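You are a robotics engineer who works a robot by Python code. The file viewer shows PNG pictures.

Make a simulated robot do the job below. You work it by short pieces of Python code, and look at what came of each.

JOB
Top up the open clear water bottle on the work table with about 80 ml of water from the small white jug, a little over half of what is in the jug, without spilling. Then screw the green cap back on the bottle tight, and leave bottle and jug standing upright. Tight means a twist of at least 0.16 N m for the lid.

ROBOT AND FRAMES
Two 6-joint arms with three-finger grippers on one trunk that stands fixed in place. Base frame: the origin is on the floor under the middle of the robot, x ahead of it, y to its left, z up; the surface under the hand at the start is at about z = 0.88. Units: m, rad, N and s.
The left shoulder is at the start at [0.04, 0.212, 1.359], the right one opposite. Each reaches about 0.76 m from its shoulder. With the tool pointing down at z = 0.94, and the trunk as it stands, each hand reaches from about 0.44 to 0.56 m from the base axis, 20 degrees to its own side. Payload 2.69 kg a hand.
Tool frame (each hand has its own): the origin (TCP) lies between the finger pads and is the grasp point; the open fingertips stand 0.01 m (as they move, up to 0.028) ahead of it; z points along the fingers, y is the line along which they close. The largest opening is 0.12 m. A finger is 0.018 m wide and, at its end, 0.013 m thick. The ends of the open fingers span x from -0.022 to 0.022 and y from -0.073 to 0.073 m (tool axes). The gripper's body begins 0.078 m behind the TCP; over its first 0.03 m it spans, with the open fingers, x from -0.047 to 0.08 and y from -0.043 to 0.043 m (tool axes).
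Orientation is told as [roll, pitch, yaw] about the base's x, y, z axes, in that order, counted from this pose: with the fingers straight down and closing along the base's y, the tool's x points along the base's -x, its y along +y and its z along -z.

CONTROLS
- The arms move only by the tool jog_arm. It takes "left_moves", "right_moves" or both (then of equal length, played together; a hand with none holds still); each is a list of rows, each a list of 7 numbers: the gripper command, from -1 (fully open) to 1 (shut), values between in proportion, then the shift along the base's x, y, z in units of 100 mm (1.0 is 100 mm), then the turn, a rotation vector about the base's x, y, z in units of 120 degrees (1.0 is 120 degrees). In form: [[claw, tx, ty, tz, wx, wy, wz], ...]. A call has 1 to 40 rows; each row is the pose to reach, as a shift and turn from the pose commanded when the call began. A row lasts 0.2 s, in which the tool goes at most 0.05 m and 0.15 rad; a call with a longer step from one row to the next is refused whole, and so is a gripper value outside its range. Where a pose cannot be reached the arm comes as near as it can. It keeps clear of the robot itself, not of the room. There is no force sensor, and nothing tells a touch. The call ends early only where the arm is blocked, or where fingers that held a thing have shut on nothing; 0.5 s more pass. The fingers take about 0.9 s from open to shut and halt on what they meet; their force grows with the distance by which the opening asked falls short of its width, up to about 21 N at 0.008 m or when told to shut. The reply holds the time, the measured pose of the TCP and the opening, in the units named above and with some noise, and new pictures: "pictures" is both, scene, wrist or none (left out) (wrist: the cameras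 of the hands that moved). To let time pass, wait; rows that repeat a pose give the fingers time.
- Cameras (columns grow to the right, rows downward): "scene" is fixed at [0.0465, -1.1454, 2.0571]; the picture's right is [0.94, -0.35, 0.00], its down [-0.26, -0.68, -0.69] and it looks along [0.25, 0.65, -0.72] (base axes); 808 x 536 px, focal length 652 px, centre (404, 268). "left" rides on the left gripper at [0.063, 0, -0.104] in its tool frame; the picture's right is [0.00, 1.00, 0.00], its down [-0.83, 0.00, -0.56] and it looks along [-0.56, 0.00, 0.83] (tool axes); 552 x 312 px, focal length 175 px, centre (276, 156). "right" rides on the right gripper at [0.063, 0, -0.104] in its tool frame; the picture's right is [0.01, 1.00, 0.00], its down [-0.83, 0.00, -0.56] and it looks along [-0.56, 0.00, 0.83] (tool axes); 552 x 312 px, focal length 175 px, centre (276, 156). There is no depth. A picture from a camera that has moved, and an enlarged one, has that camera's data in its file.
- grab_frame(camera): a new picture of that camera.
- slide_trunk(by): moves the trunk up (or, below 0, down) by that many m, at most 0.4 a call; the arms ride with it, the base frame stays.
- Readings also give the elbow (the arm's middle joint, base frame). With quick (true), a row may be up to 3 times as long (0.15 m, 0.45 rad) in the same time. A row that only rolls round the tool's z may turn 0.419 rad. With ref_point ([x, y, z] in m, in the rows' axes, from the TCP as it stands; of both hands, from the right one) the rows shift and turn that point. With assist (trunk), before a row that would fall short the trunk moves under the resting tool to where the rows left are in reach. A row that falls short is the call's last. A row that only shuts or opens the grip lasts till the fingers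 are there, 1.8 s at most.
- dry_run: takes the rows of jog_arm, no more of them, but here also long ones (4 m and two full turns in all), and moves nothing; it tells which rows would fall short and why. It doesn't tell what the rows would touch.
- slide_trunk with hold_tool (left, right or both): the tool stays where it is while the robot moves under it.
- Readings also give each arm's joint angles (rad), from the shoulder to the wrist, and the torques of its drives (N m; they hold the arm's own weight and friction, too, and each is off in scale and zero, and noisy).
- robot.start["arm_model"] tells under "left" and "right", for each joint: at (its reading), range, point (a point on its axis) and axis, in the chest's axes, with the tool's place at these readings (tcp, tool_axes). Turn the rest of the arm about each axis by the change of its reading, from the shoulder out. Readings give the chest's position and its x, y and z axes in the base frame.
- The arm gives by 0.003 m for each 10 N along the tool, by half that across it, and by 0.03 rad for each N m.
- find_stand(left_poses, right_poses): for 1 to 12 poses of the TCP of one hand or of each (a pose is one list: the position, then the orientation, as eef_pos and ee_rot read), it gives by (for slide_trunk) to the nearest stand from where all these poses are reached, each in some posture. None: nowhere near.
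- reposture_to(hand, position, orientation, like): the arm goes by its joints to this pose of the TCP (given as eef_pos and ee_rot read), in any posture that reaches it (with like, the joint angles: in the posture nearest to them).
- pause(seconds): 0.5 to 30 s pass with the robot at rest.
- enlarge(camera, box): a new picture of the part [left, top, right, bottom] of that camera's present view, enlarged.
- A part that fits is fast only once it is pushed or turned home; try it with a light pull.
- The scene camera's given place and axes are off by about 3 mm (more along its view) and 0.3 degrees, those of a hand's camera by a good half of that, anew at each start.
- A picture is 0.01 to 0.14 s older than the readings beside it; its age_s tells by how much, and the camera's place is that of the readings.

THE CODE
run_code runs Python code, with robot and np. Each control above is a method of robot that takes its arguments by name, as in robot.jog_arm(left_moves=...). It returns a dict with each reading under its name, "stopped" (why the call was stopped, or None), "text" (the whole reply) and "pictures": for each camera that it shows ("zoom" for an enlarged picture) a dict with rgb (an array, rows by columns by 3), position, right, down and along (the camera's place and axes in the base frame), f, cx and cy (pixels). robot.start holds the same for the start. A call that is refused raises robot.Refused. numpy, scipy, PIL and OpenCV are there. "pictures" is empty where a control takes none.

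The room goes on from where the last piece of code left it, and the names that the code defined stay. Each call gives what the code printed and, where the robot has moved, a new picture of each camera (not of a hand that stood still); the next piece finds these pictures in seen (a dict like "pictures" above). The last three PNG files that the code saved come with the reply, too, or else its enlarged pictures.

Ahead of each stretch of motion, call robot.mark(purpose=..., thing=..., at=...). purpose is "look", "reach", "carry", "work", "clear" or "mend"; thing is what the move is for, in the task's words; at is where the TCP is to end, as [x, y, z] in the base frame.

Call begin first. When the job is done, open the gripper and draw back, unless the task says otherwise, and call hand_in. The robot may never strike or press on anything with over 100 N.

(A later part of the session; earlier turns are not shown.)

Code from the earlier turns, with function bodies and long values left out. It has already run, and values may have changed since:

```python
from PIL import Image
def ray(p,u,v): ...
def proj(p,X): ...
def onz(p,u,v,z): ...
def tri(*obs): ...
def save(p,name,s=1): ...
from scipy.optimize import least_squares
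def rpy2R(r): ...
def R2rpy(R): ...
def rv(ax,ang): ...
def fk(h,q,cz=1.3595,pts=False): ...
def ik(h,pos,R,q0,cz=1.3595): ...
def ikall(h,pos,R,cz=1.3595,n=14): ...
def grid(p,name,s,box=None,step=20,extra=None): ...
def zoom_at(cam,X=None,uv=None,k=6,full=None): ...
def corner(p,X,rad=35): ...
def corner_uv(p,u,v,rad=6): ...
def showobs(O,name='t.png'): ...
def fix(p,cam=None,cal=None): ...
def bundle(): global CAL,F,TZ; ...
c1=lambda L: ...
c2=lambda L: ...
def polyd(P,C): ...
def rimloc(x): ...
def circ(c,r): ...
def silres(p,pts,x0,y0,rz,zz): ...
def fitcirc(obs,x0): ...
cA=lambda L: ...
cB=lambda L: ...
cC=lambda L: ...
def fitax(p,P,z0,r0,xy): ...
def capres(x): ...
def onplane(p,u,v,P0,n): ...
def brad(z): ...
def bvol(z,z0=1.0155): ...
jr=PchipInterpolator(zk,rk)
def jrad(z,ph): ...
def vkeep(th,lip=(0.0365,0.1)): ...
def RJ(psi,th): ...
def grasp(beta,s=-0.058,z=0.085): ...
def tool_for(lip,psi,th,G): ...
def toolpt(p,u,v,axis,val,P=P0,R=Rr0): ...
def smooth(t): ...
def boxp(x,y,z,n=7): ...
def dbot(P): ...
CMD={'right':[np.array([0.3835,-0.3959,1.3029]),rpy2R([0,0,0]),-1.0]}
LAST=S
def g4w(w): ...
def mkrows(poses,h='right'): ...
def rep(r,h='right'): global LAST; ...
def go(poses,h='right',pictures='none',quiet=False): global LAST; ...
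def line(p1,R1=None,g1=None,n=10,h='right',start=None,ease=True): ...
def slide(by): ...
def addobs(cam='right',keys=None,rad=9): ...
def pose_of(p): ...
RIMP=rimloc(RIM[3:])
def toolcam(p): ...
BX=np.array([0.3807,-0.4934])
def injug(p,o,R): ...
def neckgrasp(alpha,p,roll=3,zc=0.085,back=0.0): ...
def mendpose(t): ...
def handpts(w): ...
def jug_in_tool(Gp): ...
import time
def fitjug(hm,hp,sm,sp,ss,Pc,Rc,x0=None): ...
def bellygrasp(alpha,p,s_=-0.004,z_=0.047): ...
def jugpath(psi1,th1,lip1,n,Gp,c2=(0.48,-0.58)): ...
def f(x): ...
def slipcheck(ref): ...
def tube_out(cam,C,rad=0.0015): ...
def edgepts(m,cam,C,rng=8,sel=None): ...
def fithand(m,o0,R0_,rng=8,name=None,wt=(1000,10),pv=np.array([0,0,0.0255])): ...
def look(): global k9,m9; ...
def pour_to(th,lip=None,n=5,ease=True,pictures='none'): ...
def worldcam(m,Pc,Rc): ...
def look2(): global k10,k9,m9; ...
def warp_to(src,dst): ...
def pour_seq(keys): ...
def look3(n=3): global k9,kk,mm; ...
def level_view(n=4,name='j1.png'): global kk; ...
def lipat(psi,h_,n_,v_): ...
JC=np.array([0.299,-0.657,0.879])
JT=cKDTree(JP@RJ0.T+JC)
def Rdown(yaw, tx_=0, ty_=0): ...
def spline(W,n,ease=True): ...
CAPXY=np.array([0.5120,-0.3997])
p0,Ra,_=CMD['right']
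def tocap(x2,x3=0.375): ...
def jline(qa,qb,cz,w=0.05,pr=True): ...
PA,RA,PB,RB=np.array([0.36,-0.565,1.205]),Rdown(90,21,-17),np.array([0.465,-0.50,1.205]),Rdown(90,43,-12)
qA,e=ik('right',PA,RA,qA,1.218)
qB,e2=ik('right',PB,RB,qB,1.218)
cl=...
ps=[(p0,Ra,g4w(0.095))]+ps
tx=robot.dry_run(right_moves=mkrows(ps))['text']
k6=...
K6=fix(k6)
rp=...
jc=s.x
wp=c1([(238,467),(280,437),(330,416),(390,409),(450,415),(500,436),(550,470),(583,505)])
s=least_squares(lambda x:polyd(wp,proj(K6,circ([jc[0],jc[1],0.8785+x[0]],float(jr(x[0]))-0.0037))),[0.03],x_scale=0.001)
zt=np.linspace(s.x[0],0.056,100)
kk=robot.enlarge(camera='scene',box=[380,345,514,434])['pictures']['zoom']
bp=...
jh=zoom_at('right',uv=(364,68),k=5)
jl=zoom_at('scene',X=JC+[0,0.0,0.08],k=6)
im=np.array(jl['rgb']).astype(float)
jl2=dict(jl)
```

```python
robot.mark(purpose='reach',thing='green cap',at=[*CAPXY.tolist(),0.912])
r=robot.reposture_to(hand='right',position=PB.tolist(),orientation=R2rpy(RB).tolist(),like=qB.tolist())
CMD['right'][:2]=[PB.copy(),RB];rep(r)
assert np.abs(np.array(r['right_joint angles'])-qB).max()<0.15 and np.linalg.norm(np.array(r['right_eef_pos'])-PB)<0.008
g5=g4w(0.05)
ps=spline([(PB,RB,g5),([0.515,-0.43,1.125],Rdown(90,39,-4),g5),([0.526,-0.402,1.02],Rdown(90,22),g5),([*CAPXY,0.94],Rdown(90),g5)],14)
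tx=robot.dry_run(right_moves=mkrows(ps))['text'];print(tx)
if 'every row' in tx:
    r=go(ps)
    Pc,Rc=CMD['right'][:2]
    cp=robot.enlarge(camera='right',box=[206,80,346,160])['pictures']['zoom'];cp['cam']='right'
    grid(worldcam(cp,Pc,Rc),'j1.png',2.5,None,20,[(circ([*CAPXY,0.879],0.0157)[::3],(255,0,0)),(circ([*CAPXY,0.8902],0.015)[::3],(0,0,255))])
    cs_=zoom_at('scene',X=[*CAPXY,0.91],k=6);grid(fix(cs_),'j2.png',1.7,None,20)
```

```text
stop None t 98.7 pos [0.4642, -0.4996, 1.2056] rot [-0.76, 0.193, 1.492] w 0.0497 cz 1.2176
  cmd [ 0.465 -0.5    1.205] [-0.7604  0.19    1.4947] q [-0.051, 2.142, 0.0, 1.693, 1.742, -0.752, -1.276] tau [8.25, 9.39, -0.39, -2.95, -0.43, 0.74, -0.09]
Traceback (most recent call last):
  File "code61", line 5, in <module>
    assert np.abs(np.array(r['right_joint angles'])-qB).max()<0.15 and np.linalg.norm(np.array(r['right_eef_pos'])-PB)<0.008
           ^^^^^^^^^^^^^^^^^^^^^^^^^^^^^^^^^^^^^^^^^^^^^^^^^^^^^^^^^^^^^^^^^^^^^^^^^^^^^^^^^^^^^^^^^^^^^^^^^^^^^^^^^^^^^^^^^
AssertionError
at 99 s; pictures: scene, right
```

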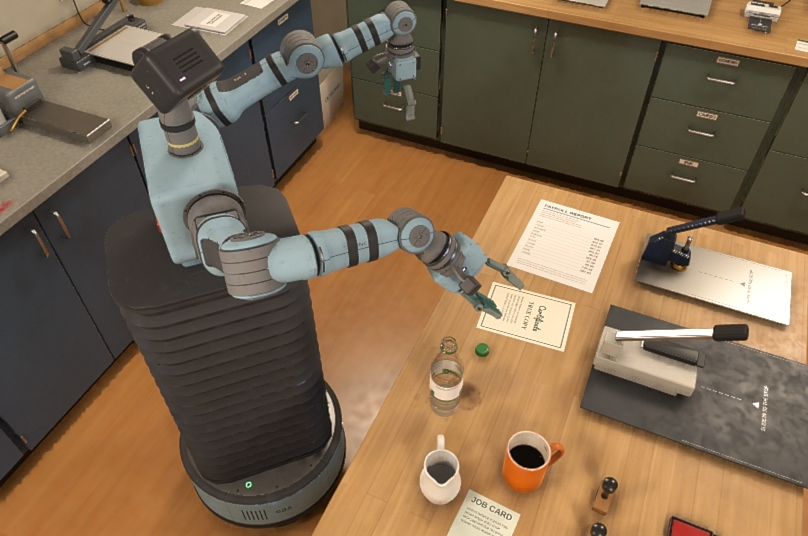

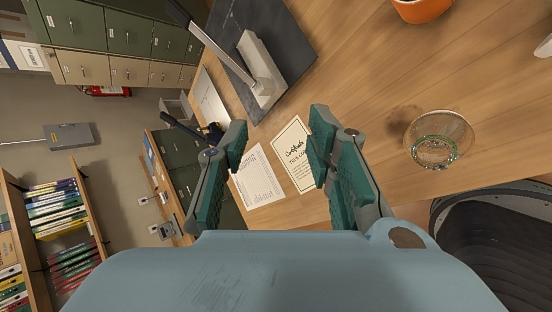

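```python
print(r['text'])
qn=np.array(r['right_joint angles'])
for PB2,RB2 in (([0.535,-0.39,1.01],Rdown(90,22)),([0.55,-0.37,1.06],Rdown(90,35)),([0.52,-0.395,0.96],Rdown(90,8)),([0.56,-0.35,1.12],Rdown(90,45))):
    q2,e=ik('right',np.array(PB2),RB2,qB,1.2176);print(q2.round(2),e);jline(qn,q2,1.2176)
```

```text
time: 98.7
left_eef_pos: [0.5522, 0.2116, 1.1431]
left_ee_rot: [0.0, 0.004, 0.0]
left_gripper_width: 0.1197
left_joint angles: [1.827, 0.0, 0.0, 0.044, 0.0, -1.873, 0.0]
left_joint torques: [17.08, -0.24, -0.2, 5.42, -0.12, -0.08, 0.0]
left_elbow: [0.3183, 0.2132, 1.3199]
right_eef_pos: [0.4642, -0.4996, 1.2056]
right_ee_rot: [-0.76, 0.193, 1.492]
right_gripper_width: 0.0497
right_joint angles: [-0.051, 2.142, 0.0, 1.693, 1.742, -0.752, -1.276]
right_joint torques: [8.25, 9.39, -0.39, -2.95, -0.43, 0.74, -0.09]
right_elbow: [0.0754, -0.4586, 1.3739]
trunk travel left (down, up): [-0.346, 0.151]
chest position: [0.0008, -0.0007, 1.2176]
chest axes: [[1.0, 0.0, -0.0004], [0.0, 1.0, 0.0], [0.0004, 0.0, 1.0]]
[ 0.89  0.5   0.    1.36  0.46 -1.9  -1.68] 9.243645384764496e-15
[[ 0.464 -0.499  1.205  0.088  0.277 44.593]
 [ 0.448 -0.543  1.188  0.072  0.261 45.086]
 [ 0.438 -0.573  1.159  0.064  0.238 44.369]
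 [ 0.437 -0.587  1.121  0.054  0.208 42.412]
 [ 0.446 -0.582  1.082  0.02   0.172 39.344]
 [ 0.464 -0.558  1.045  0.001  0.131 35.432]
 [ 0.488 -0.516  1.019  0.006  0.092 31.023]
 [ 0.513 -0.459  1.006  0.027  0.08  26.462]
 [ 0.535 -0.39   1.01   0.081  0.113 22.   ]]
[ 0.86  0.52  0.    1.58  0.52 -1.83 -1.57] 3.865843889204811e-09
[[ 0.464 -0.499  1.205  0.088  0.277 44.593]
 [ 0.449 -0.532  1.184  0.066  0.258 44.649]
 [ 0.442 -0.551  1.156  0.05   0.234 44.239]
 [ 0.445 -0.556  1.124  0.034  0.205 43.369]
 [ 0.457 -0.546  1.093  0.017  0.173 42.093]
 [ 0.478 -0.522  1.068  0.008  0.139 40.505]
 [ 0.503 -0.483  1.053  0.018  0.11  38.724]
 [ 0.528 -0.431  1.05   0.049  0.101 36.862]
 [ 0.55  -0.37   1.06   0.094  0.126 35.   ]]
[ 0.96  0.44  0.    1.07  0.31 -1.93 -1.79] 2.9976985076144933e-09
[[ 0.464 -0.499  1.205  0.088  0.277 44.593]
 [ 0.447 -0.559  1.194  0.084  0.264 46.297]
 [ 0.433 -0.603  1.164  0.089  0.243 45.668]
 [ 0.428 -0.627  1.118  0.07   0.211 42.61 ]
 [ 0.433 -0.626  1.065  0.047  0.169 37.407]
 [ 0.45  -0.599  1.015  0.014  0.118 30.643]
 [ 0.474 -0.547  0.976  0.     0.066 23.052]
 [ 0.5   -0.477  0.957  0.021  0.055 15.34 ]
 [ 0.52  -0.395  0.96   0.077  0.114  8.   ]]
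[ 0.92  0.5   0.    1.71  0.51 -1.82 -1.5 ] 1.1276283924370374e-08
[[ 0.464 -0.499  1.205  0.088  0.277 44.593]
 [ 0.449 -0.526  1.184  0.065  0.258 44.775]
 [ 0.444 -0.539  1.158  0.048  0.235 44.895]
 [ 0.45  -0.539  1.132  0.033  0.208 44.971]
 [ 0.466 -0.525  1.109  0.022  0.179 45.016]
 [ 0.489 -0.498  1.094  0.03   0.149 45.039]
 [ 0.515 -0.459  1.09   0.043  0.124 45.046]
 [ 0.54  -0.409  1.099  0.082  0.117 45.037]
 [ 0.56  -0.35   1.12   0.126  0.14  45.   ]]
at 99 s; pictures: none, as the robot has not moved
```

```python
res=[]
for x_ in (0.56,0.59,0.62):
  for y_ in (-0.32,-0.36,-0.40):
    for z_ in (1.09,1.13):
      for tx_,ty_ in ((52,0),(60,0),(55,-15)):
        PB2=np.array([x_,y_,z_]);RB2=Rdown(90,tx_,ty_)
        q2,e=ik('right',PB2,RB2,qB,1.2176)
        if e>1e-4 or q2[1]>0.53 or q2[5]<-1.76: continue
        o=jline(qn,q2,1.2176,pr=False);res.append((x_,y_,z_,tx_,ty_,o[:,3].min(),z_-o[:,2].min(),q2[1],q2[5]))
print(np.array(res).round(3))
```

```text
[[  0.56   -0.32    1.09   52.      0.      0.012   0.026   0.449  -1.661]
 [  0.56   -0.32    1.09   60.      0.      0.009   0.026   0.489  -1.475]
 [  0.56   -0.32    1.09   55.    -15.      0.003   0.036   0.261  -1.665]
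 [  0.56   -0.32    1.13   60.      0.      0.021   0.041   0.488  -1.594]
 [  0.56   -0.36    1.09   55.    -15.      0.008   0.025   0.426  -1.603]
 [  0.56   -0.36    1.13   55.    -15.      0.02    0.039   0.423  -1.712]
 [  0.59   -0.32    1.09   52.      0.      0.016   0.026   0.388  -1.599]
 [  0.59   -0.32    1.09   60.      0.      0.013   0.025   0.42   -1.426]
 [  0.59   -0.32    1.09   55.    -15.      0.006   0.036   0.225  -1.577]
 [  0.59   -0.32    1.13   52.      0.      0.03    0.04    0.382  -1.697]
 [  0.59   -0.32    1.13   60.      0.      0.027   0.039   0.42   -1.536]
 [  0.59   -0.32    1.13   55.    -15.      0.017   0.051   0.224  -1.678]
 [  0.59   -0.36    1.09   52.      0.      0.026   0.015   0.51   -1.528]
 [  0.59   -0.36    1.09   55.    -15.      0.012   0.025   0.367  -1.527]
 [  0.59   -0.36    1.13   52.      0.      0.038   0.029   0.503  -1.628]
 [  0.59   -0.36    1.13   55.    -15.      0.023   0.038   0.365  -1.628]
 [  0.59   -0.4     1.09   55.    -15.      0.02    0.013   0.496  -1.455]
 [  0.59   -0.4     1.13   55.    -15.      0.034   0.027   0.493  -1.556]
 [  0.62   -0.32    1.09   52.      0.      0.023   0.027   0.338  -1.52 ]
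 [  0.62   -0.32    1.09   60.      0.      0.02    0.025   0.365  -1.361]
 [  0.62   -0.32    1.09   55.    -15.      0.011   0.036   0.196  -1.482]
 [  0.62   -0.32    1.13   52.      0.      0.035   0.041   0.334  -1.61 ]
 [  0.62   -0.32    1.13   60.      0.      0.032   0.039   0.364  -1.463]
 [  0.62   -0.32    1.13   55.    -15.      0.023   0.05    0.195  -1.575]
 [  0.62   -0.36    1.09   52.      0.      0.032   0.015   0.445  -1.464]
 [  0.62   -0.36    1.09   60.      0.      0.029   0.013   0.48   -1.297]
 [  0.62   -0.36    1.09   55.    -15.      0.019   0.025   0.32   -1.439]
 [  0.62   -0.36    1.13   52.      0.      0.046   0.03    0.44   -1.555]
 [  0.62   -0.36    1.13   60.      0.      0.044   0.027   0.48   -1.399]
 [  0.62   -0.36    1.13   55.    -15.      0.03    0.039   0.318  -1.532]
 [  0.62   -0.4     1.09   55.    -15.      0.027   0.014   0.432  -1.378]
 [  0.62   -0.4     1.13   55.    -15.      0.041   0.028   0.43   -1.472]]
at 99 s; pictures: none, as the robot has not moved
```

```python
PB,RB=np.array([0.60,-0.36,1.13]),Rdown(90,50)
qB,e=ik('right',PB,RB,qB,1.2176);o=jline(qn,qB,1.2176,pr=False);print(qB,o[:,3].min())
robot.mark(purpose='reach',thing='green cap',at=[*CAPXY.tolist(),0.912])
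r=robot.reposture_to(hand='right',position=PB.tolist(),orientation=R2rpy(RB).tolist(),like=qB.tolist())
CMD['right'][:2]=[PB.copy(),RB];rep(r)
assert np.abs(np.array(r['right_joint angles'])-qB).max()<0.15 and np.linalg.norm(np.array(r['right_eef_pos'])-PB)<0.008
g5=g4w(0.05)
ps=spline([(PB,RB,g5),([0.548,-0.388,1.02],Rdown(90,23),g5),([*CAPXY,0.94],Rdown(90),g5)],11)
tx=robot.dry_run(right_moves=mkrows(ps))['text'];print(tx)
if 'every row' in tx:
    r=go(ps)
    Pc,Rc=CMD['right'][:2]
    cp=robot.enlarge(camera='right',box=[206,80,346,160])['pictures']['zoom'];cp['cam']='right'
    grid(worldcam(cp,Pc,Rc),'j1.png',2.5,None,20,[(circ([*CAPXY,0.879],0.0157)[::3],(255,0,0)),(circ([*CAPXY,0.8902],0.015)[::3],(0,0,255))])
    cs_=zoom_at('scene',X=[*CAPXY,0.91],k=6);grid(fix(cs_),'j2.png',1.7,None,20)
```

```text
[ 0.9702  0.4687  0.      1.5418  0.4676 -1.6425 -1.5838] 0.0427478018623971
Traceback (most recent call last):
  File "code64", line 5, in <module>
    r=robot.reposture_to(hand='right',position=PB.tolist(),orientation=R2rpy(RB).tolist(),like=qB.tolist())
Refused: it found no way there; nothing moved
at 99 s; pictures: scene
```

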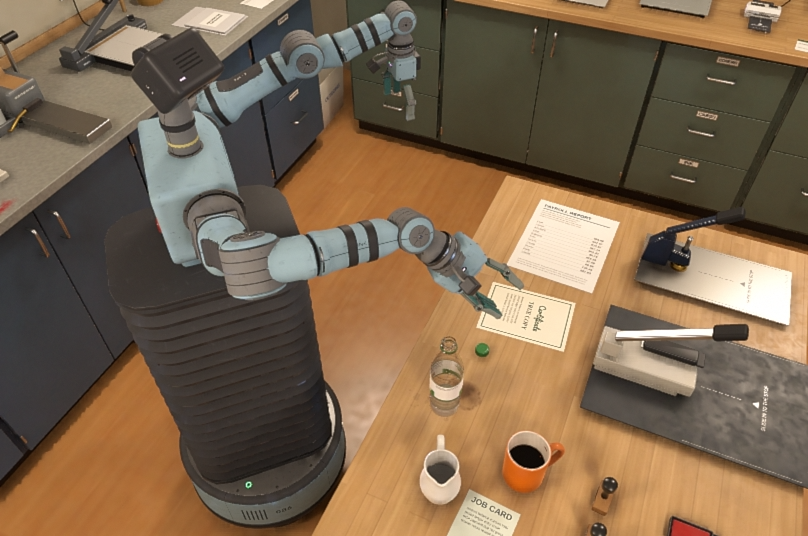

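```python
for P_,R_ in ((PB,RB),([0.535,-0.39,1.01],Rdown(90,22)),([0.56,-0.32,1.09],Rdown(90,52)),([*CAPXY,0.94],Rdown(90)),([*CAPXY,0.91],Rdown(90))):
    print(P_,robot.dry_run(right_moves=mkrows([(P_,R_,g5)]))['text'])
    print('   ',robot.find_stand(right_poses=[list(map(float,P_))+R2rpy(R_).tolist()])['text'])
o=jline(qn,qB,1.2176)
print(fk('right',qB,1.2176,True)[2])
```

```text
Traceback (most recent call last):
  File "code65", line 3, in <module>
    print(P_,robot.dry_run(right_moves=mkrows([(P_,R_,g5)]))['text'])
                                                      ^^
NameError: name 'g5' is not defined
at 99 s; pictures: none, as the robot has not moved
```

```python
g5=g4w(0.05)
for P_,R_ in ((PB,RB),([0.535,-0.39,1.01],Rdown(90,22)),([0.56,-0.32,1.09],Rdown(90,52)),([*CAPXY,0.94],Rdown(90)),([*CAPXY,0.91],Rdown(90))):
    print(P_,robot.dry_run(right_moves=mkrows([(P_,R_,g5)]))['text'])
    print('   ',robot.find_stand(right_poses=[list(map(float,P_))+R2rpy(R_).tolist()])['text'])
o=jline(qn,qB,1.2176)
print(fk('right',qB,1.2176,True)[2])
```

```text
[ 0.6  -0.36  1.13] right hand would fall short: row 1 (row 1: joint 2 at its end (1 is at the shoulder); short by 0.047 m and 0.052 rad; another posture of the arm reaches the last pose; with assist the robot looks for a place from which the rows are in reach)
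    by: 0.0
[0.535, -0.39, 1.01] right hand would fall short: row 1 (row 1: joint 2 at its end (1 is at the shoulder); short by 0.038 m and 0.07 rad; another posture of the arm reaches the last pose; with assist the robot looks for a place from which the rows are in reach)
    by: 0.0
[0.56, -0.32, 1.09] right hand would fall short: row 1 (row 1: joint 2 at its end (1 is at the shoulder); short by 0.047 m and 0.052 rad; another posture of the arm reaches the last pose; with assist the robot looks for a place from which the rows are in reach)
    by: 0.0
[np.float64(0.512), np.float64(-0.3997), 0.94] right hand would fall short: row 1 (row 1: joint 2 at its end (1 is at the shoulder); short by 0.096 m and 0.244 rad; another posture of the arm reaches the last pose; with assist the robot looks for a place from which the rows are in reach)
    by: None
[np.float64(0.512), np.float64(-0.3997), 0.91] right hand would fall short: row 1 (row 1: joint 2 at its end (1 is at the shoulder); short by 0.102 m and 0.262 rad; another posture of the arm reaches the last pose; with assist the robot looks for a place from which the rows are in reach)
    by: None
[[ 0.464 -0.499  1.205  0.088  0.277 44.593]
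 [ 0.453 -0.532  1.192  0.075  0.261 46.69 ]
 [ 0.452 -0.553  1.17   0.066  0.238 48.279]
 [ 0.461 -0.558  1.145  0.053  0.21  49.354]
 [ 0.48  -0.548  1.122  0.044  0.178 49.969]
 [ 0.508 -0.522  1.105  0.043  0.143 50.225]
 [ 0.541 -0.481  1.1    0.058  0.113 50.245]
 [ 0.574 -0.426  1.108  0.092  0.107 50.143]
 [ 0.6   -0.36   1.13   0.147  0.139 50.   ]]
[[ 0.0397 -0.1472  1.2177]
 [ 0.0397 -0.2119  1.2177]
 [ 0.1045 -0.2516  1.1733]
 [ 0.2711 -0.3443  1.0928]
 [ 0.3359 -0.3579  1.1401]
 [ 0.4311 -0.36    1.2716]
 [ 0.4733 -0.36    1.2363]]
at 99 s; pictures: scene
```

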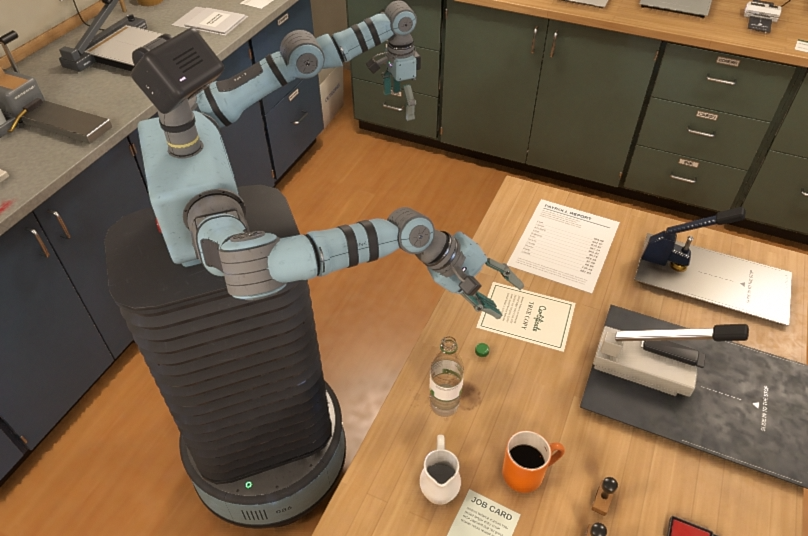

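```python
res=[]
for x_ in (0.60,0.63,0.66,0.69):
  for y_ in (-0.38,-0.41,-0.44):
    for z_ in (1.06,1.09,1.12):
      for tx_,ty_ in ((35,0),(45,0),(55,0),(45,12)):
        PB2=np.array([x_,y_,z_]);RB2=Rdown(90,tx_,ty_)
        q2,e=ik('right',PB2,RB2,qB,1.2176)
        if e>1e-4 or q2[1]>0.55 or q2[5]<-1.85: continue
        o=jline(qn,q2,1.2176,pr=False)
        if z_-o[:,2].min()<0.016 and o[:,3].min()>0.038: res.append((x_,y_,z_,tx_,ty_,o[:,3].min(),z_-o[:,2].min(),q2[1],q2[5],o[:,4].min()))
print(np.array(res).round(3))
```

```text
[[ 0.6   -0.44   1.06  35.     0.     0.045  0.006  0.546 -1.584  0.081]
 [ 0.6   -0.44   1.09  35.     0.     0.058  0.013  0.54  -1.641  0.094]
 [ 0.63  -0.38   1.06  45.    12.     0.043  0.006  0.513 -1.415  0.068]
 [ 0.63  -0.38   1.09  45.    12.     0.053  0.013  0.512 -1.479  0.081]
 [ 0.63  -0.41   1.06  35.     0.     0.054  0.014  0.439 -1.513  0.078]
 [ 0.63  -0.41   1.06  45.     0.     0.042  0.006  0.496 -1.411  0.071]
 [ 0.63  -0.41   1.09  45.     0.     0.051  0.012  0.495 -1.475  0.083]
 [ 0.63  -0.41   1.12  55.     0.     0.055  0.013  0.548 -1.375  0.09 ]
 [ 0.63  -0.44   1.06  35.     0.     0.06   0.012  0.484 -1.44   0.079]
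 [ 0.63  -0.44   1.06  45.     0.     0.047  0.002  0.546 -1.361  0.07 ]
 [ 0.63  -0.44   1.09  45.     0.     0.061  0.009  0.544 -1.425  0.083]
 [ 0.66  -0.38   1.06  45.     0.     0.045  0.013  0.387 -1.344  0.071]
 [ 0.66  -0.38   1.06  45.    12.     0.053  0.01   0.455 -1.311  0.064]
 [ 0.66  -0.38   1.09  55.     0.     0.045  0.014  0.429 -1.267  0.076]
 [ 0.66  -0.41   1.06  45.     0.     0.052  0.01   0.439 -1.293  0.067]
 [ 0.66  -0.41   1.06  55.     0.     0.039  0.003  0.483 -1.154  0.056]
 [ 0.66  -0.41   1.06  45.    12.     0.061  0.009  0.496 -1.253  0.067]
 [ 0.66  -0.41   1.09  55.     0.     0.054  0.01   0.486 -1.224  0.07 ]
 [ 0.66  -0.41   1.09  45.    12.     0.075  0.016  0.495 -1.305  0.082]
 [ 0.66  -0.44   1.06  45.     0.     0.058  0.007  0.484 -1.228  0.067]
 [ 0.66  -0.44   1.06  55.     0.     0.043  0.     0.532 -1.109  0.055]
 [ 0.66  -0.44   1.09  45.     0.     0.072  0.015  0.482 -1.282  0.082]
 [ 0.66  -0.44   1.09  55.     0.     0.058  0.006  0.534 -1.177  0.069]
 [ 0.66  -0.44   1.12  55.     0.     0.074  0.013  0.532 -1.239  0.083]
 [ 0.69  -0.38   1.06  55.     0.     0.04   0.01   0.377 -1.084  0.058]
 [ 0.69  -0.41   1.06  55.     0.     0.045  0.007  0.428 -1.035  0.054]
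 [ 0.69  -0.41   1.09  55.     0.     0.06   0.014  0.43  -1.101  0.068]
 [ 0.69  -0.44   1.06  55.     0.     0.052  0.005  0.471 -0.969  0.052]
 [ 0.69  -0.44   1.09  55.     0.     0.066  0.012  0.473 -1.034  0.068]]
at 99 s; pictures: none, as the robot has not moved
```

```python
robot.mark(purpose='reach',thing='green cap',at=[*CAPXY.tolist(),0.912])
done=False
for PB,RB in ((np.array([0.61,-0.435,1.075]),Rdown(90,35)),(np.array([0.64,-0.435,1.06]),Rdown(90,43)),(np.array([0.66,-0.44,1.08]),Rdown(90,45))):
    qB,e=ik('right',PB,RB,qB,1.2176);o=jline(qn,qB,1.2176,pr=False);print(qB,o[:,3].min(),PB[2]-o[:,2].min())
    try:
        r=robot.reposture_to(hand='right',position=PB.tolist(),orientation=R2rpy(RB).tolist(),like=qB.tolist())
        CMD['right'][:2]=[PB.copy(),RB];rep(r);done=True;break
    except robot.Refused as ex: print(ex)
```

```text
[ 1.1713  0.5149  0.      0.9598  0.4304 -1.5833 -1.8571] 0.05503488002747952 0.011661921290880173
stop None t 101.6 pos [0.6105, -0.4343, 1.0757] rot [-0.615, -0.003, 1.572] w 0.0497 cz 1.2177
  cmd [ 0.61  -0.435  1.075] [-0.6109  0.      1.5708] q [1.166, 0.515, 0.0, 0.967, 0.435, -1.581, -1.855] tau [15.29, 3.13, -0.39, 5.63, 0.32, 0.76, -0.07]
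at 102 s; pictures: scene, right
```

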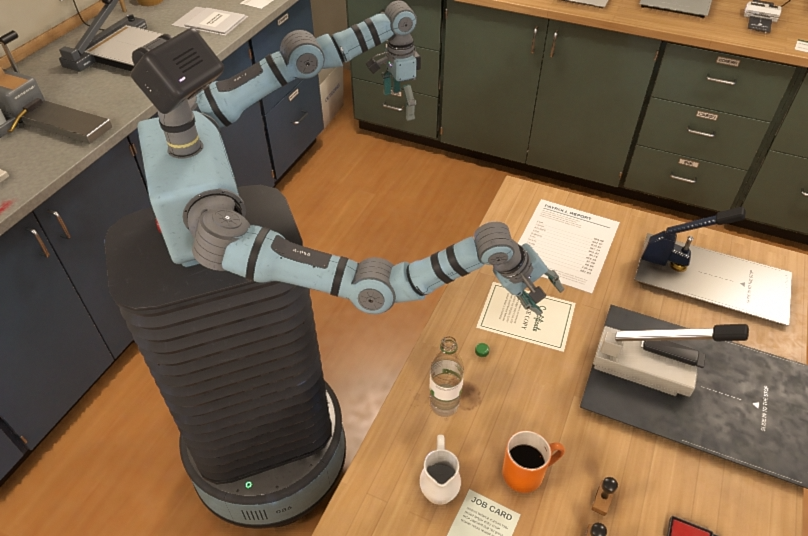

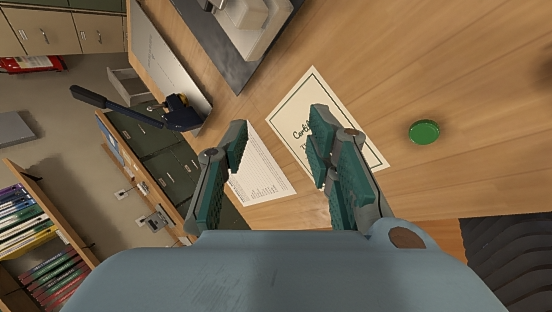

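```python
N3=addobs(keys=['c1','c2','c4'],rad=14)
ps=spline([(PB,RB,g5),([0.548,-0.411,1.005],Rdown(90,17),g5),([*CAPXY,0.937],Rdown(90),g4w(0.046))],9)
tx=robot.dry_run(right_moves=mkrows(ps+[(np.array([*CAPXY,0.908]),Rdown(90),g5)]))['text'];print(tx)
if 'every row' in tx:
    r=go(ps)
    Pc,Rc=CMD['right'][:2]
    cp=robot.enlarge(camera='right',box=[206,80,346,160])['pictures']['zoom'];cp['cam']='right'
    grid(worldcam(cp,Pc,Rc),'j1.png',2.5,None,20,[(circ([*CAPXY,0.879],0.0157)[::3],(255,0,0)),(circ([*CAPXY,0.8902],0.015)[::3],(0,0,255))])
    cs_=zoom_at('scene',X=[*CAPXY,0.91],k=6);grid(fix(cs_),'j2.png',1.7,None,20)
```

```text
every row is in reach
stop None t 104.3 pos [0.5116, -0.4001, 0.937] rot [0.0, -0.002, 1.566] w 0.0462 cz 1.2177
  cmd [ 0.512  -0.3997  0.937 ] [0.     0.     1.5708] q [1.049, 0.403, 0.0, 0.812, 0.209, -1.888, -1.857] tau [15.72, 3.23, -0.31, 5.09, 0.02, -0.13, -0.09]
at 104 s; pictures: scene, right, j1.png, j2.png
```

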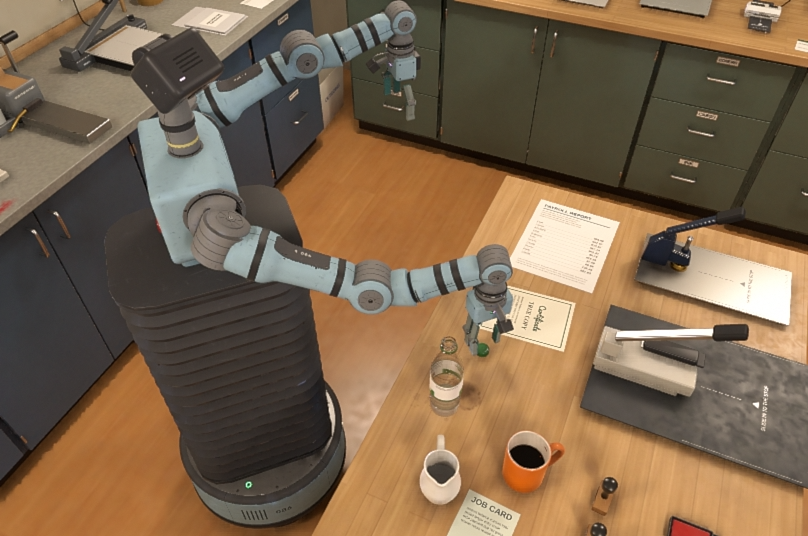

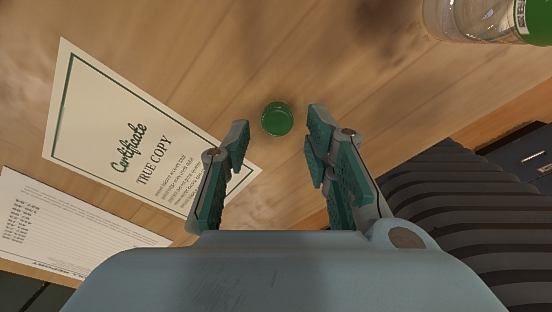

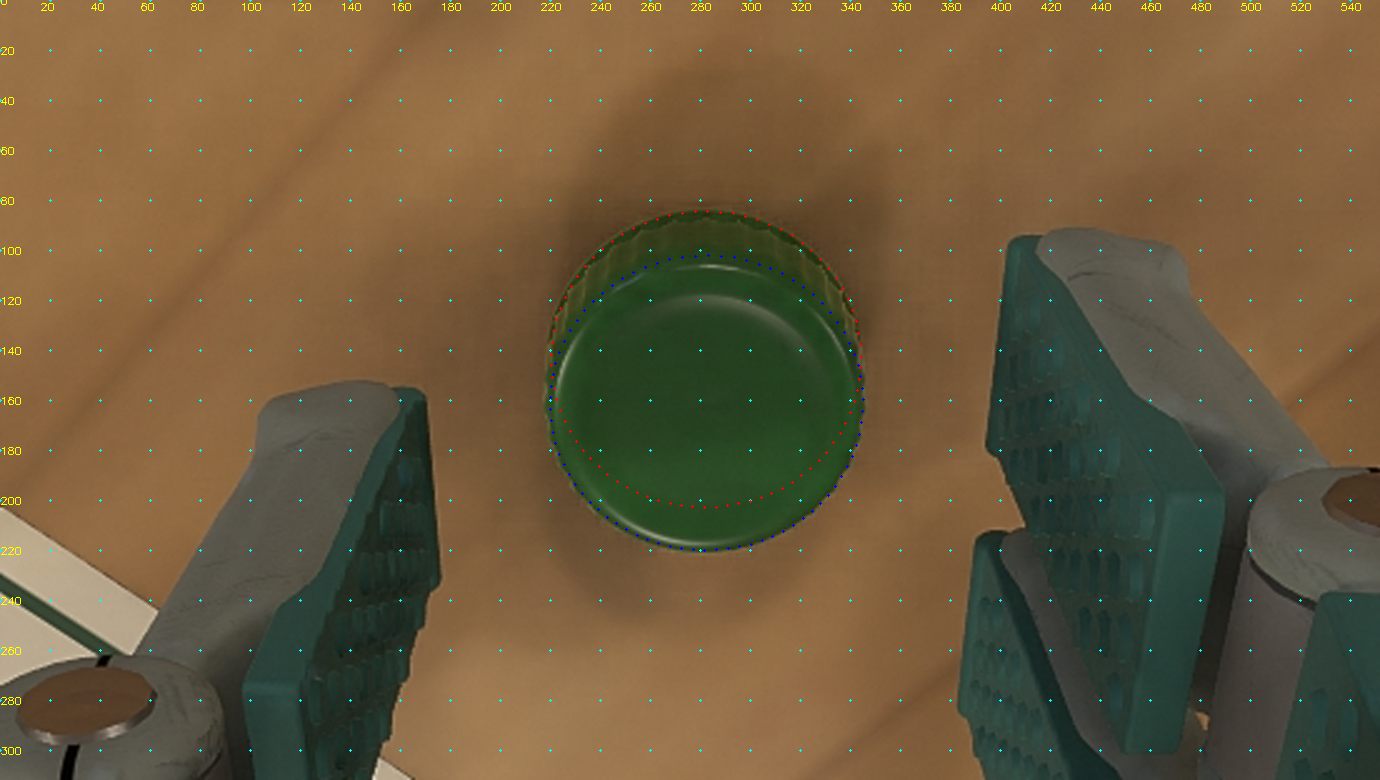

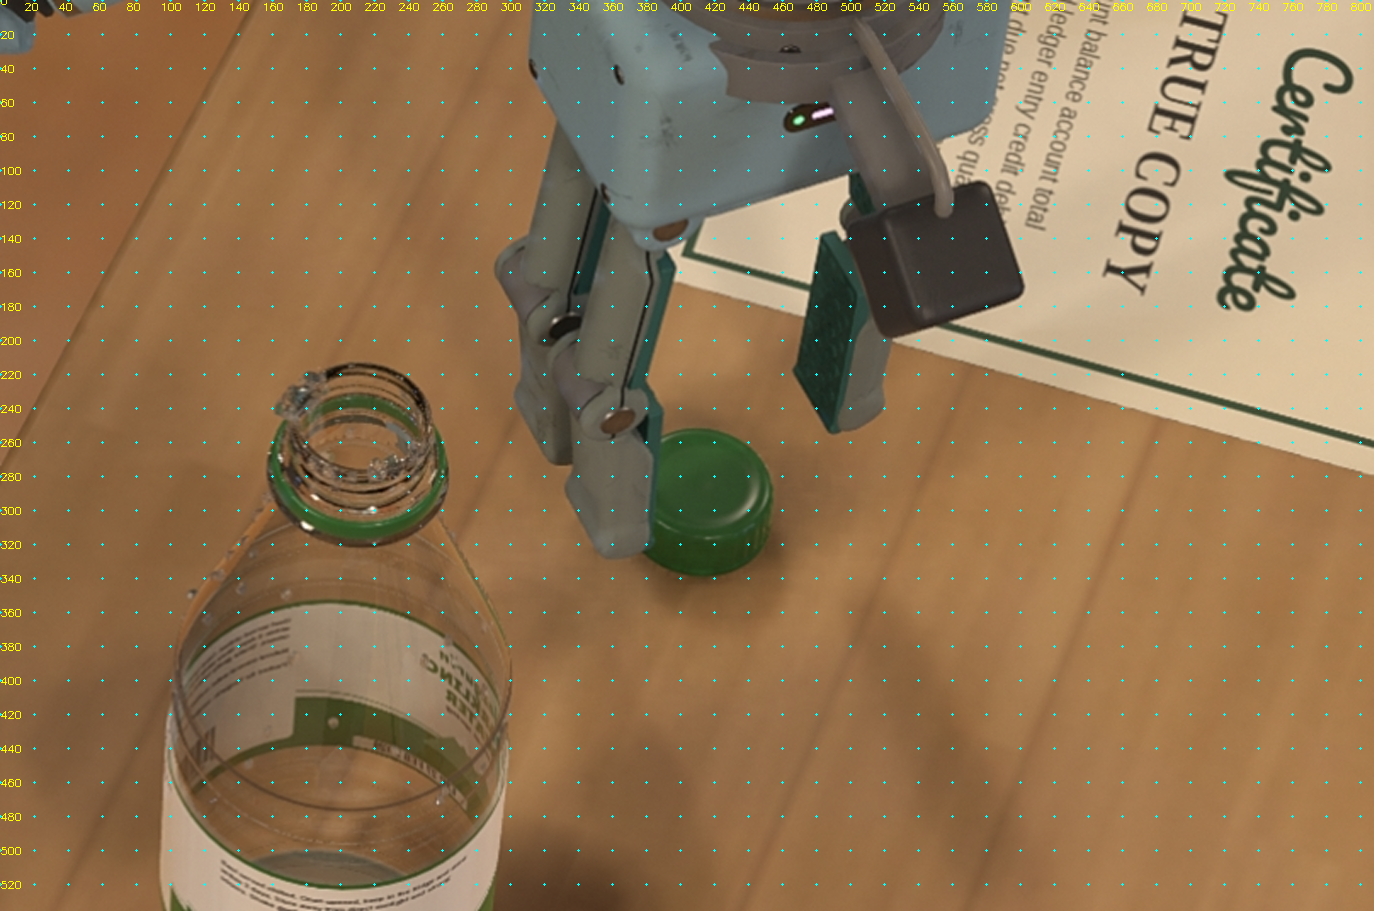

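```python
Wc=worldcam(cp,Pc,Rc);Sc=fix(cs_)
for a_,b_ in (((833,431),(425,395)),((794,370),(441,580))):
    X,e=tri((Sc,a_[0]/1.7,a_[1]/1.7),(Wc,b_[0]/2.5,b_[1]/2.5));print(X,Rc.T@(X-Pc),e)
zt_=(Rc.T@(X-Pc))[2]
Xc,e=tri((Sc,703/1.7,481/1.7),(Wc,704/2.5,406/2.5));print('cap top',Xc,e)
assert 0.025<zt_<0.032 and abs(Xc[2]-0.890)<0.002
PC=np.array([0.5123,-0.3997,0.9108])
robot.mark(purpose='reach',thing='green cap',at=PC.tolist())
r=go(line(PC,Rdown(90),g4w(0.04),4)+[(PC,Rdown(90),1.0)])
def capview(name='j1.png',ex=[]):
    m=robot.enlarge(camera='right',box=[206,95,346,175])['pictures']['zoom'];m['cam']='right'
    grid(toolcam(m),name,2.5,None,20,[(circ([0,0,0.0318],0.0157)[::4],(255,0,0)),(circ([0,0,0.0206],0.015)[::4],(0,0,255))]+ex);return m
cp1=capview()
```

```text
[ 0.5359 -0.4095  0.9099] [ 0.0098 -0.0239  0.0271] [0.0004 0.0004]
[ 0.5358 -0.3918  0.9095] [-0.0079 -0.0238  0.0275] [0.0002 0.0002]
cap top [ 0.5121 -0.4003  0.8914] [0.0003 0.0003]
stop None t 106.0 pos [0.5135, -0.3998, 0.9116] rot [0.0, -0.002, 1.566] w 0.0307 cz 1.2177
  cmd [ 0.5123 -0.3997  0.9108] [0.     0.     1.5708] q [1.028, 0.396, 0.0, 0.745, 0.208, -1.805, -1.864] tau [15.29, 2.68, -0.36, 5.19, 0.0, -0.12, -0.06]
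at 106 s; pictures: scene, right, j1.png
```

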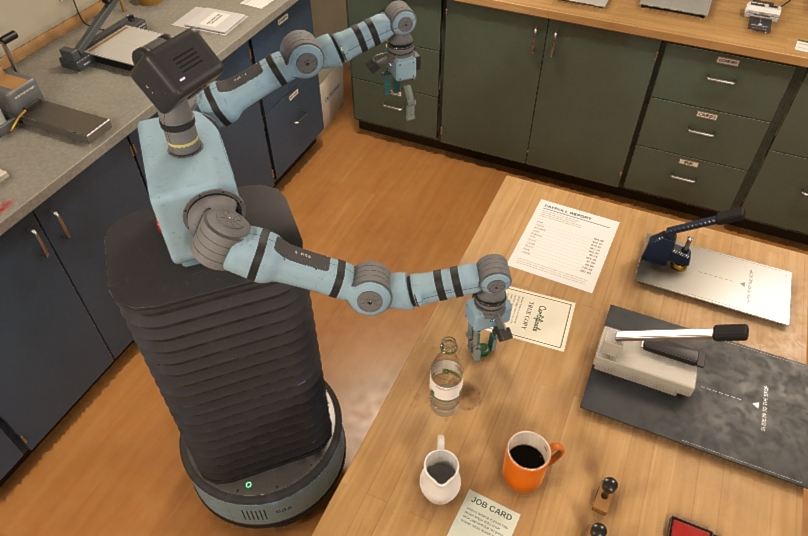

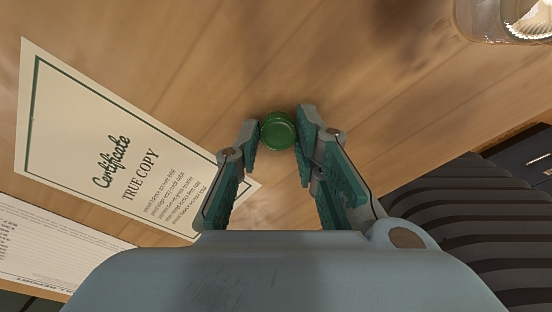

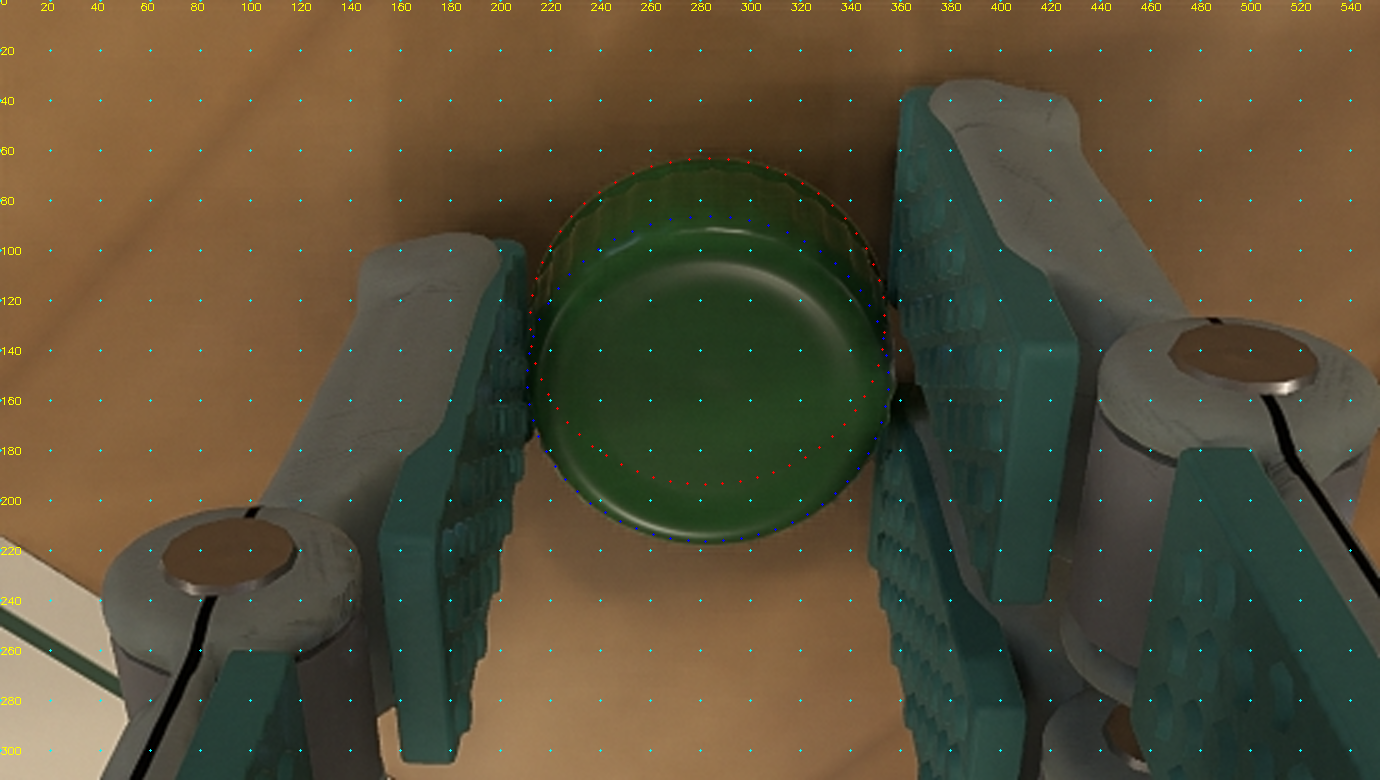

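```python
res=[];qc=np.array(LAST['right_joint angles'])
As=[]
for PA,RA in (([*BX,1.19],Rdown(150)),([0.40,-0.495,1.20],Rdown(150,8)),([0.42,-0.495,1.20],Rdown(140,18)),([0.44,-0.495,1.20],Rdown(130,28)),([0.42,-0.495,1.20],Rdown(100,18))):
    qA,e=ik('right',np.array(PA),RA,[-0.3,2.3,0,1.3,2.3,-1.3,-2.5],1.2177);As.append((PA,RA,qA));print(qA.round(2),e)
for ia,(PA,RA,qA) in enumerate(As):
  for PB2,tx_ in (([0.55,-0.41,1.02],20),([0.58,-0.42,1.05],28),([0.58,-0.44,1.09],32),([0.56,-0.46,1.12],33),([0.53,-0.48,1.15],35),([0.61,-0.435,1.075],35),([0.54,-0.47,1.08],22)):
    q2,e=ik('right',np.array(PB2),Rdown(105,tx_),qc,1.2177);o=jline(q2,qA,1.2177,0.031,pr=False)
    res.append((ia,*PB2,tx_,e,q2[5],o[:,3].min(),o[:,4].min(),PB2[2]-o[:,2].min(),np.linalg.norm(np.diff(o[:,:3],axis=0),axis=1).sum()))
print(np.array(res).round(3))
```

```text
[-0.43  2.42  0.    1.11  2.49 -1.5  -2.92] 2.2427778160994806e-11
[-0.37  2.4   0.    1.14  2.5  -1.39 -2.91] 9.611320659104064e-13
[-0.28  2.33  0.    1.27  2.44 -1.2  -2.68] 4.996672598825934e-11
[-0.19  2.25  0.    1.38  2.35 -1.01 -2.44] 3.0442332298489456e-08
[-0.28  2.33  0.    1.27  2.44 -1.2  -1.98] 3.488461409073031e-13
code56:6: RuntimeWarning: invalid value encountered in arccos
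  out.append([*p,dbot(handpts(w)@R.T+p),dbot(arm),np.degrees(np.arccos(-R[2,2]))])
[[ 0.     0.55  -0.41   1.02  20.     0.    -1.862  0.     0.058  0.06
   0.624]
 [ 0.     0.58  -0.42   1.05  28.     0.    -1.737  0.006  0.066  0.072
   0.633]
 [ 0.     0.58  -0.44   1.09  32.     0.    -1.741  0.02   0.087  0.081
   0.605]
 [ 0.     0.56  -0.46   1.12  33.     0.    -1.811  0.025  0.111  0.083
   0.559]
 [ 0.     0.53  -0.48   1.15  35.     0.    -1.88   0.041  0.134  0.081
   0.491]
 [ 0.     0.61  -0.435  1.075 35.     0.    -1.583  0.028  0.071  0.082
   0.656]
 [ 0.     0.54  -0.47   1.08  22.     0.    -1.879  0.009  0.099  0.068
   0.585]
 [ 1.     0.55  -0.41   1.02  20.     0.    -1.862  0.     0.06   0.053
   0.605]
 [ 1.     0.58  -0.42   1.05  28.     0.    -1.737  0.009  0.068  0.064
   0.612]
 [ 1.     0.58  -0.44   1.09  32.     0.    -1.741  0.022  0.089  0.073
   0.584]
 [ 1.     0.56  -0.46   1.12  33.     0.    -1.811  0.03   0.112  0.075
   0.538]
 [ 1.     0.53  -0.48   1.15  35.     0.    -1.88   0.045  0.134  0.073
   0.47 ]
 [ 1.     0.61  -0.435  1.075 35.     0.    -1.583  0.03   0.073  0.073
   0.635]
 [ 1.     0.54  -0.47   1.08  22.     0.    -1.879  0.012  0.1    0.061
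   0.567]
 [ 2.     0.55  -0.41   1.02  20.     0.    -1.862  0.     0.065  0.039
   0.545]
 [ 2.     0.58  -0.42   1.05  28.     0.    -1.737  0.008  0.072  0.048
   0.55 ]
 [ 2.     0.58  -0.44   1.09  32.     0.    -1.741  0.022  0.091  0.056
   0.522]
 [ 2.     0.56  -0.46   1.12  33.     0.    -1.811  0.032  0.113  0.059
   0.476]
 [ 2.     0.53  -0.48   1.15  35.     0.    -1.88   0.052  0.134  0.058
   0.409]
 [ 2.     0.61  -0.435  1.075 35.     0.    -1.583  0.031  0.077  0.055
   0.573]
 [ 2.     0.54  -0.47   1.08  22.     0.    -1.879  0.02   0.102  0.047
   0.511]
 [ 3.     0.55  -0.41   1.02  20.     0.    -1.862  0.     0.068  0.026
   0.489]
 [ 3.     0.58  -0.42   1.05  28.     0.    -1.737  0.007  0.075  0.033
   0.493]
 [ 3.     0.58  -0.44   1.09  32.     0.    -1.741  0.021  0.093  0.041
   0.464]
 [ 3.     0.56  -0.46   1.12  33.     0.    -1.811  0.031  0.114  0.044
   0.419]
 [ 3.     0.53  -0.48   1.15  35.     0.    -1.88   0.055  0.134  0.044
   0.352]
 [ 3.     0.61  -0.435  1.075 35.     0.    -1.583  0.029  0.079  0.038
   0.517]
 [ 3.     0.54  -0.47   1.08  22.     0.    -1.879  0.028  0.104  0.034
   0.459]
 [ 4.     0.55  -0.41   1.02  20.     0.    -1.862  0.     0.065  0.039
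   0.545]
 [ 4.     0.58  -0.42   1.05  28.     0.    -1.737  0.003  0.072  0.048
   0.55 ]
 [ 4.     0.58  -0.44   1.09  32.     0.    -1.741  0.015  0.091  0.056
   0.522]
 [ 4.     0.56  -0.46   1.12  33.     0.    -1.811  0.026  0.113  0.059
   0.476]
 [ 4.     0.53  -0.48   1.15  35.     0.    -1.88   0.047  0.134  0.058
   0.409]
 [ 4.     0.61  -0.435  1.075 35.     0.    -1.583  0.024  0.077  0.055
   0.573]
 [ 4.     0.54  -0.47   1.08  22.     0.    -1.879  0.022  0.102  0.047
   0.511]]
at 106 s; pictures: none, as the robot has not moved
```

```python
from scipy.optimize import minimize
Hs=np.vstack([boxp((-.022,.022),(-.034,.034),(-.07,.032),3),boxp((-.047,.035),(-.043,.043),(-.2,-.078),3),boxp((.035,.095),(-.02,.02),(-.14,-.095),2)])
def evalx(x):
    PB2,RB2,PA2,RA2=x[:3],Rdown(110,x[3]*200,x[4]*200),x[5:8],Rdown(135,x[8]*200,x[9]*200)
    q1,e1=ik('right',PB2,RB2,[1.0,0.8,0,1.5,0.7,-1.8,-2.0],1.2177);q2,e2=ik('right',PA2,RA2,[0,2.1,0,1.6,1.8,-0.9,-2.1],1.2177)
    P=[];cl=[]
    for t in np.linspace(0,1,9):
        p,R=fk('right',q1+(q2-q1)*t,1.2177);P.append(p);cl.append(dbot(Hs@R.T+p))
    P=np.array(P);sink=min(P[0,2],P[-1,2])-P[:,2].min()
    L=np.linalg.norm(PB2-PC)+np.linalg.norm(np.diff(P,axis=0),axis=1).sum()+np.linalg.norm(PA2-[*BX,1.14])+0.2*(abs(x[3])+abs(x[8])+abs(x[4])+abs(x[9]))
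    pen=30*(e1+e2+max(0,sink-0.011)+max(0,0.058-min(cl)))+3*(max(0,-1.85-q1[5])+max(0,q1[1]-1.2)+max(0,1.93-q2[1]))
    return L+pen,(L,sink,min(cl),q1,q2,PB2,RB2,PA2,RA2)
t0=time.time()
s=minimize(lambda x:evalx(x)[0],[0.52,-0.49,1.12,0.17,-0.02,0.43,-0.51,1.22,0.18,-0.05],method='Nelder-Mead',options=dict(maxfev=700,adaptive=True,initial_simplex=np.array([0.52,-0.49,1.12,0.17,-0.02,0.43,-0.51,1.22,0.18,-0.05])+np.vstack([np.zeros(10),0.02*np.eye(10)])))
L,sink,cl,qB,qA,PB,RB,PA,RA=evalx(s.x)[1];print(time.time()-t0,s.x,L,sink,cl,qB,qA);o=jline(qB,qA,1.2177,0.031)
```

```text
25.29651427268982 [ 0.482  -0.4902  1.1626  0.2448  0.0017  0.4175 -0.5063  1.1897  0.1893
 -0.0809] 0.5279852805252512 0.0 0.05829832065493885 [ 0.7064  1.1922  0.      1.6548  1.1871 -1.4539 -1.8394] [ 0.1805  1.9388  0.      1.8481  1.4982 -1.0923 -1.9967]
[[ 0.482 -0.49   1.163  0.074  0.195 48.958]
 [ 0.468 -0.504  1.164  0.067  0.212 48.094]
 [ 0.456 -0.514  1.168  0.062  0.228 47.233]
 [ 0.445 -0.52   1.172  0.06   0.242 46.362]
 [ 0.435 -0.524  1.177  0.06   0.254 45.462]
 [ 0.428 -0.524  1.182  0.06   0.263 44.513]
 [ 0.423 -0.521  1.186  0.061  0.27  43.494]
 [ 0.419 -0.515  1.188  0.062  0.275 42.388]
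 [ 0.418 -0.506  1.19   0.061  0.28  41.182]]
at 106 s; pictures: none, as the robot has not moved
```

```python
p0,Ra,_=CMD['right']
ps=spline([(p0,Ra,1),(p0+[0.003,0,0.035],Rdown(90,3),1),([0.525,-0.42,1.04],Rdown(97,26),1),(PB,RB,1)],14)
q=qc;o=[]
for p,R,_ in ps:
    q,e=ik('right',p,R,q,1.2177);P=fk('right',q,1.2177,True)[2];arm=np.vstack([np.linspace(P[i],P[i+1],10) for i in range(1,5)]);o.append((e,q[5],dbot(handpts(0.031)@R.T+p),dbot(arm)))
o=np.array(o);tx=robot.dry_run(right_moves=mkrows(ps))['text'];print(o.max(0),o.min(0),tx)
assert 'every row' in tx and o[:,2].min()>0.03
robot.mark(purpose='carry',thing='green cap',at=[*BX.tolist(),1.115])
r=go(ps);assert not r['stopped']
r=robot.reposture_to(hand='right',position=PA.tolist(),orientation=R2rpy(RA).tolist(),like=qA.tolist())
CMD['right'][:2]=[PA.copy(),RA];rep(r)
assert np.abs(np.array(r['right_joint angles'])-qA).max()<0.15
Y0=150
ps=spline([(PA,RA,1),([0.388,-0.496,1.165],Rdown(146,12,-4),1),([*BX,1.135],Rdown(Y0),1)],10)
tx=robot.dry_run(right_moves=mkrows(ps))['text'];print(tx,[round(float(dbot(Hs@R.T+p)),3) for p,R,_ in ps])
assert 'every row' in tx
r=go(ps)
Pc,Rc=CMD['right'][:2]
cp2=capview(ex=[((circ([*BX,1.0753],0.0165)[::3]-Pc)@Rc,(255,255,0))])
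def sceneview(name='j2.png'):
    global cs_
    Pc,Rc=CMD['right'][:2]
    cs_=zoom_at('scene',X=[*BX,1.07],k=6);grid(fix(cs_),name,3.2,[250,60,560,400],20,[(circ(Pc+Rc@[0,0,0.0318],0.0157)[::4],(255,0,0)),(circ([*BX,1.0753],0.0165)[::4],(255,255,0))])
sceneview()
```

```text
[ 0.     -1.4539  0.0768  0.1947] [ 0.     -1.9556  0.0635  0.1013] every row is in reach
stop None t 109.3 pos [0.4819, -0.4904, 1.163] rot [-0.828, 0.252, 1.805] w 0.0307 cz 1.2177
  cmd [ 0.482  -0.4902  1.1626] [-0.8248  0.2558  1.8074] q [0.7, 1.196, 0.0, 1.66, 1.189, -1.445, -1.833] tau [9.62, 7.84, -0.38, 2.25, -0.17, 0.9, -0.03]
Traceback (most recent call last):
  File "code73", line 11, in <module>
    r=robot.reposture_to(hand='right',position=PA.tolist(),orientation=R2rpy(RA).tolist(),like=qA.tolist())
Refused: it found no way there; nothing moved
at 109 s; pictures: scene, right
```

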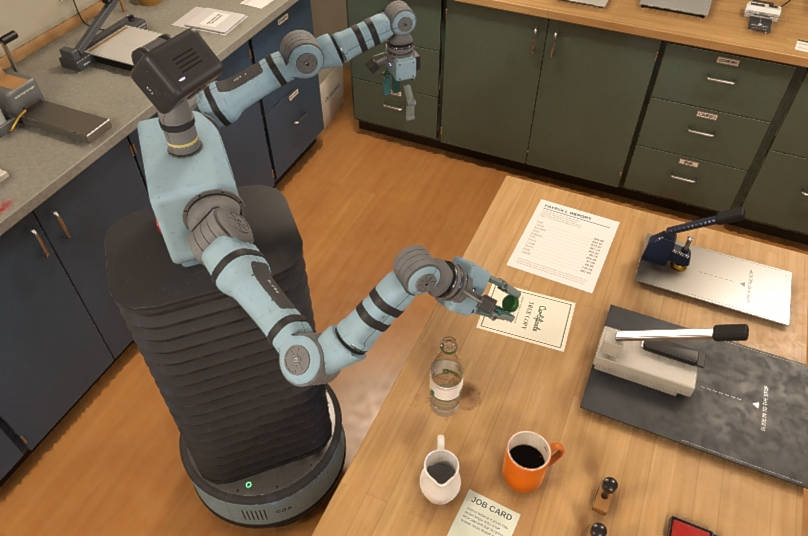

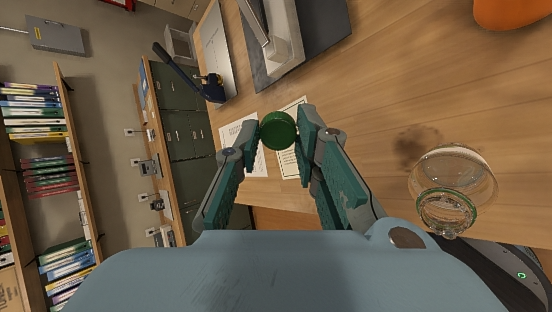

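```python
qn=np.array(LAST['right_joint angles']);done=False
for PA,RA in (([0.40,-0.50,1.22],Rdown(125,20,-6)),([0.42,-0.505,1.225],Rdown(120,27,-8)),([0.42,-0.505,1.25],Rdown(120,29,-8)),([0.45,-0.51,1.24],Rdown(115,33,-8)),([0.46,-0.51,1.27],Rdown(110,39,-8))):
    PA=np.array(PA);qA,e=ik('right',PA,RA,[0,2.1,0,1.6,1.8,-0.9,-2.1],1.2177);qd,ed=ik('right',PA,RA,[1.0,0.9,0,1.6,1,-1.9,-2.1],1.2177)
    o=jline(qn,qA,1.2177,0.031,pr=False);print(qA.round(2),round(e,4),'down',qd[1].round(2),round(ed,4),o[:,3].min(),o[0,2]-o[:,2].min())
    if e>1e-4 or o[:,3].min()<0.045: continue
    try:
        r=robot.reposture_to(hand='right',position=PA.tolist(),orientation=R2rpy(RA).tolist(),like=qA.tolist())
        CMD['right'][:2]=[PA.copy(),RA];rep(r);done=True;break
    except robot.Refused as ex: print(ex)
```

```text
[-0.11  2.3   0.    1.42  2.24 -1.2  -2.28] 0.0 down 1.26 0.05 0.03256980557599166 0.014984819699192409
[-0.09  2.28  0.    1.46  2.17 -1.07 -2.15] 0.0 down 1.16 0.0374 0.03970735014431698 0.008822186473263605
[-0.06  2.31  0.    1.42  2.22 -1.09 -2.18] 0.0 down 1.16 0.0428 0.043888307227619404 0.006669472178000069
[-0.15  2.31  0.    1.39  2.25 -0.96 -2.12] 0.0 down 1.0 0.0292 0.044176286449512034 0.00942846878633885
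[-0.11  2.32  0.    1.37  2.28 -0.91 -2.05] 0.0 down 0.94 0.0229 0.049834536203011724 0.0058920611115178545
it found no way there; nothing moved
at 109 s; pictures: scene
```

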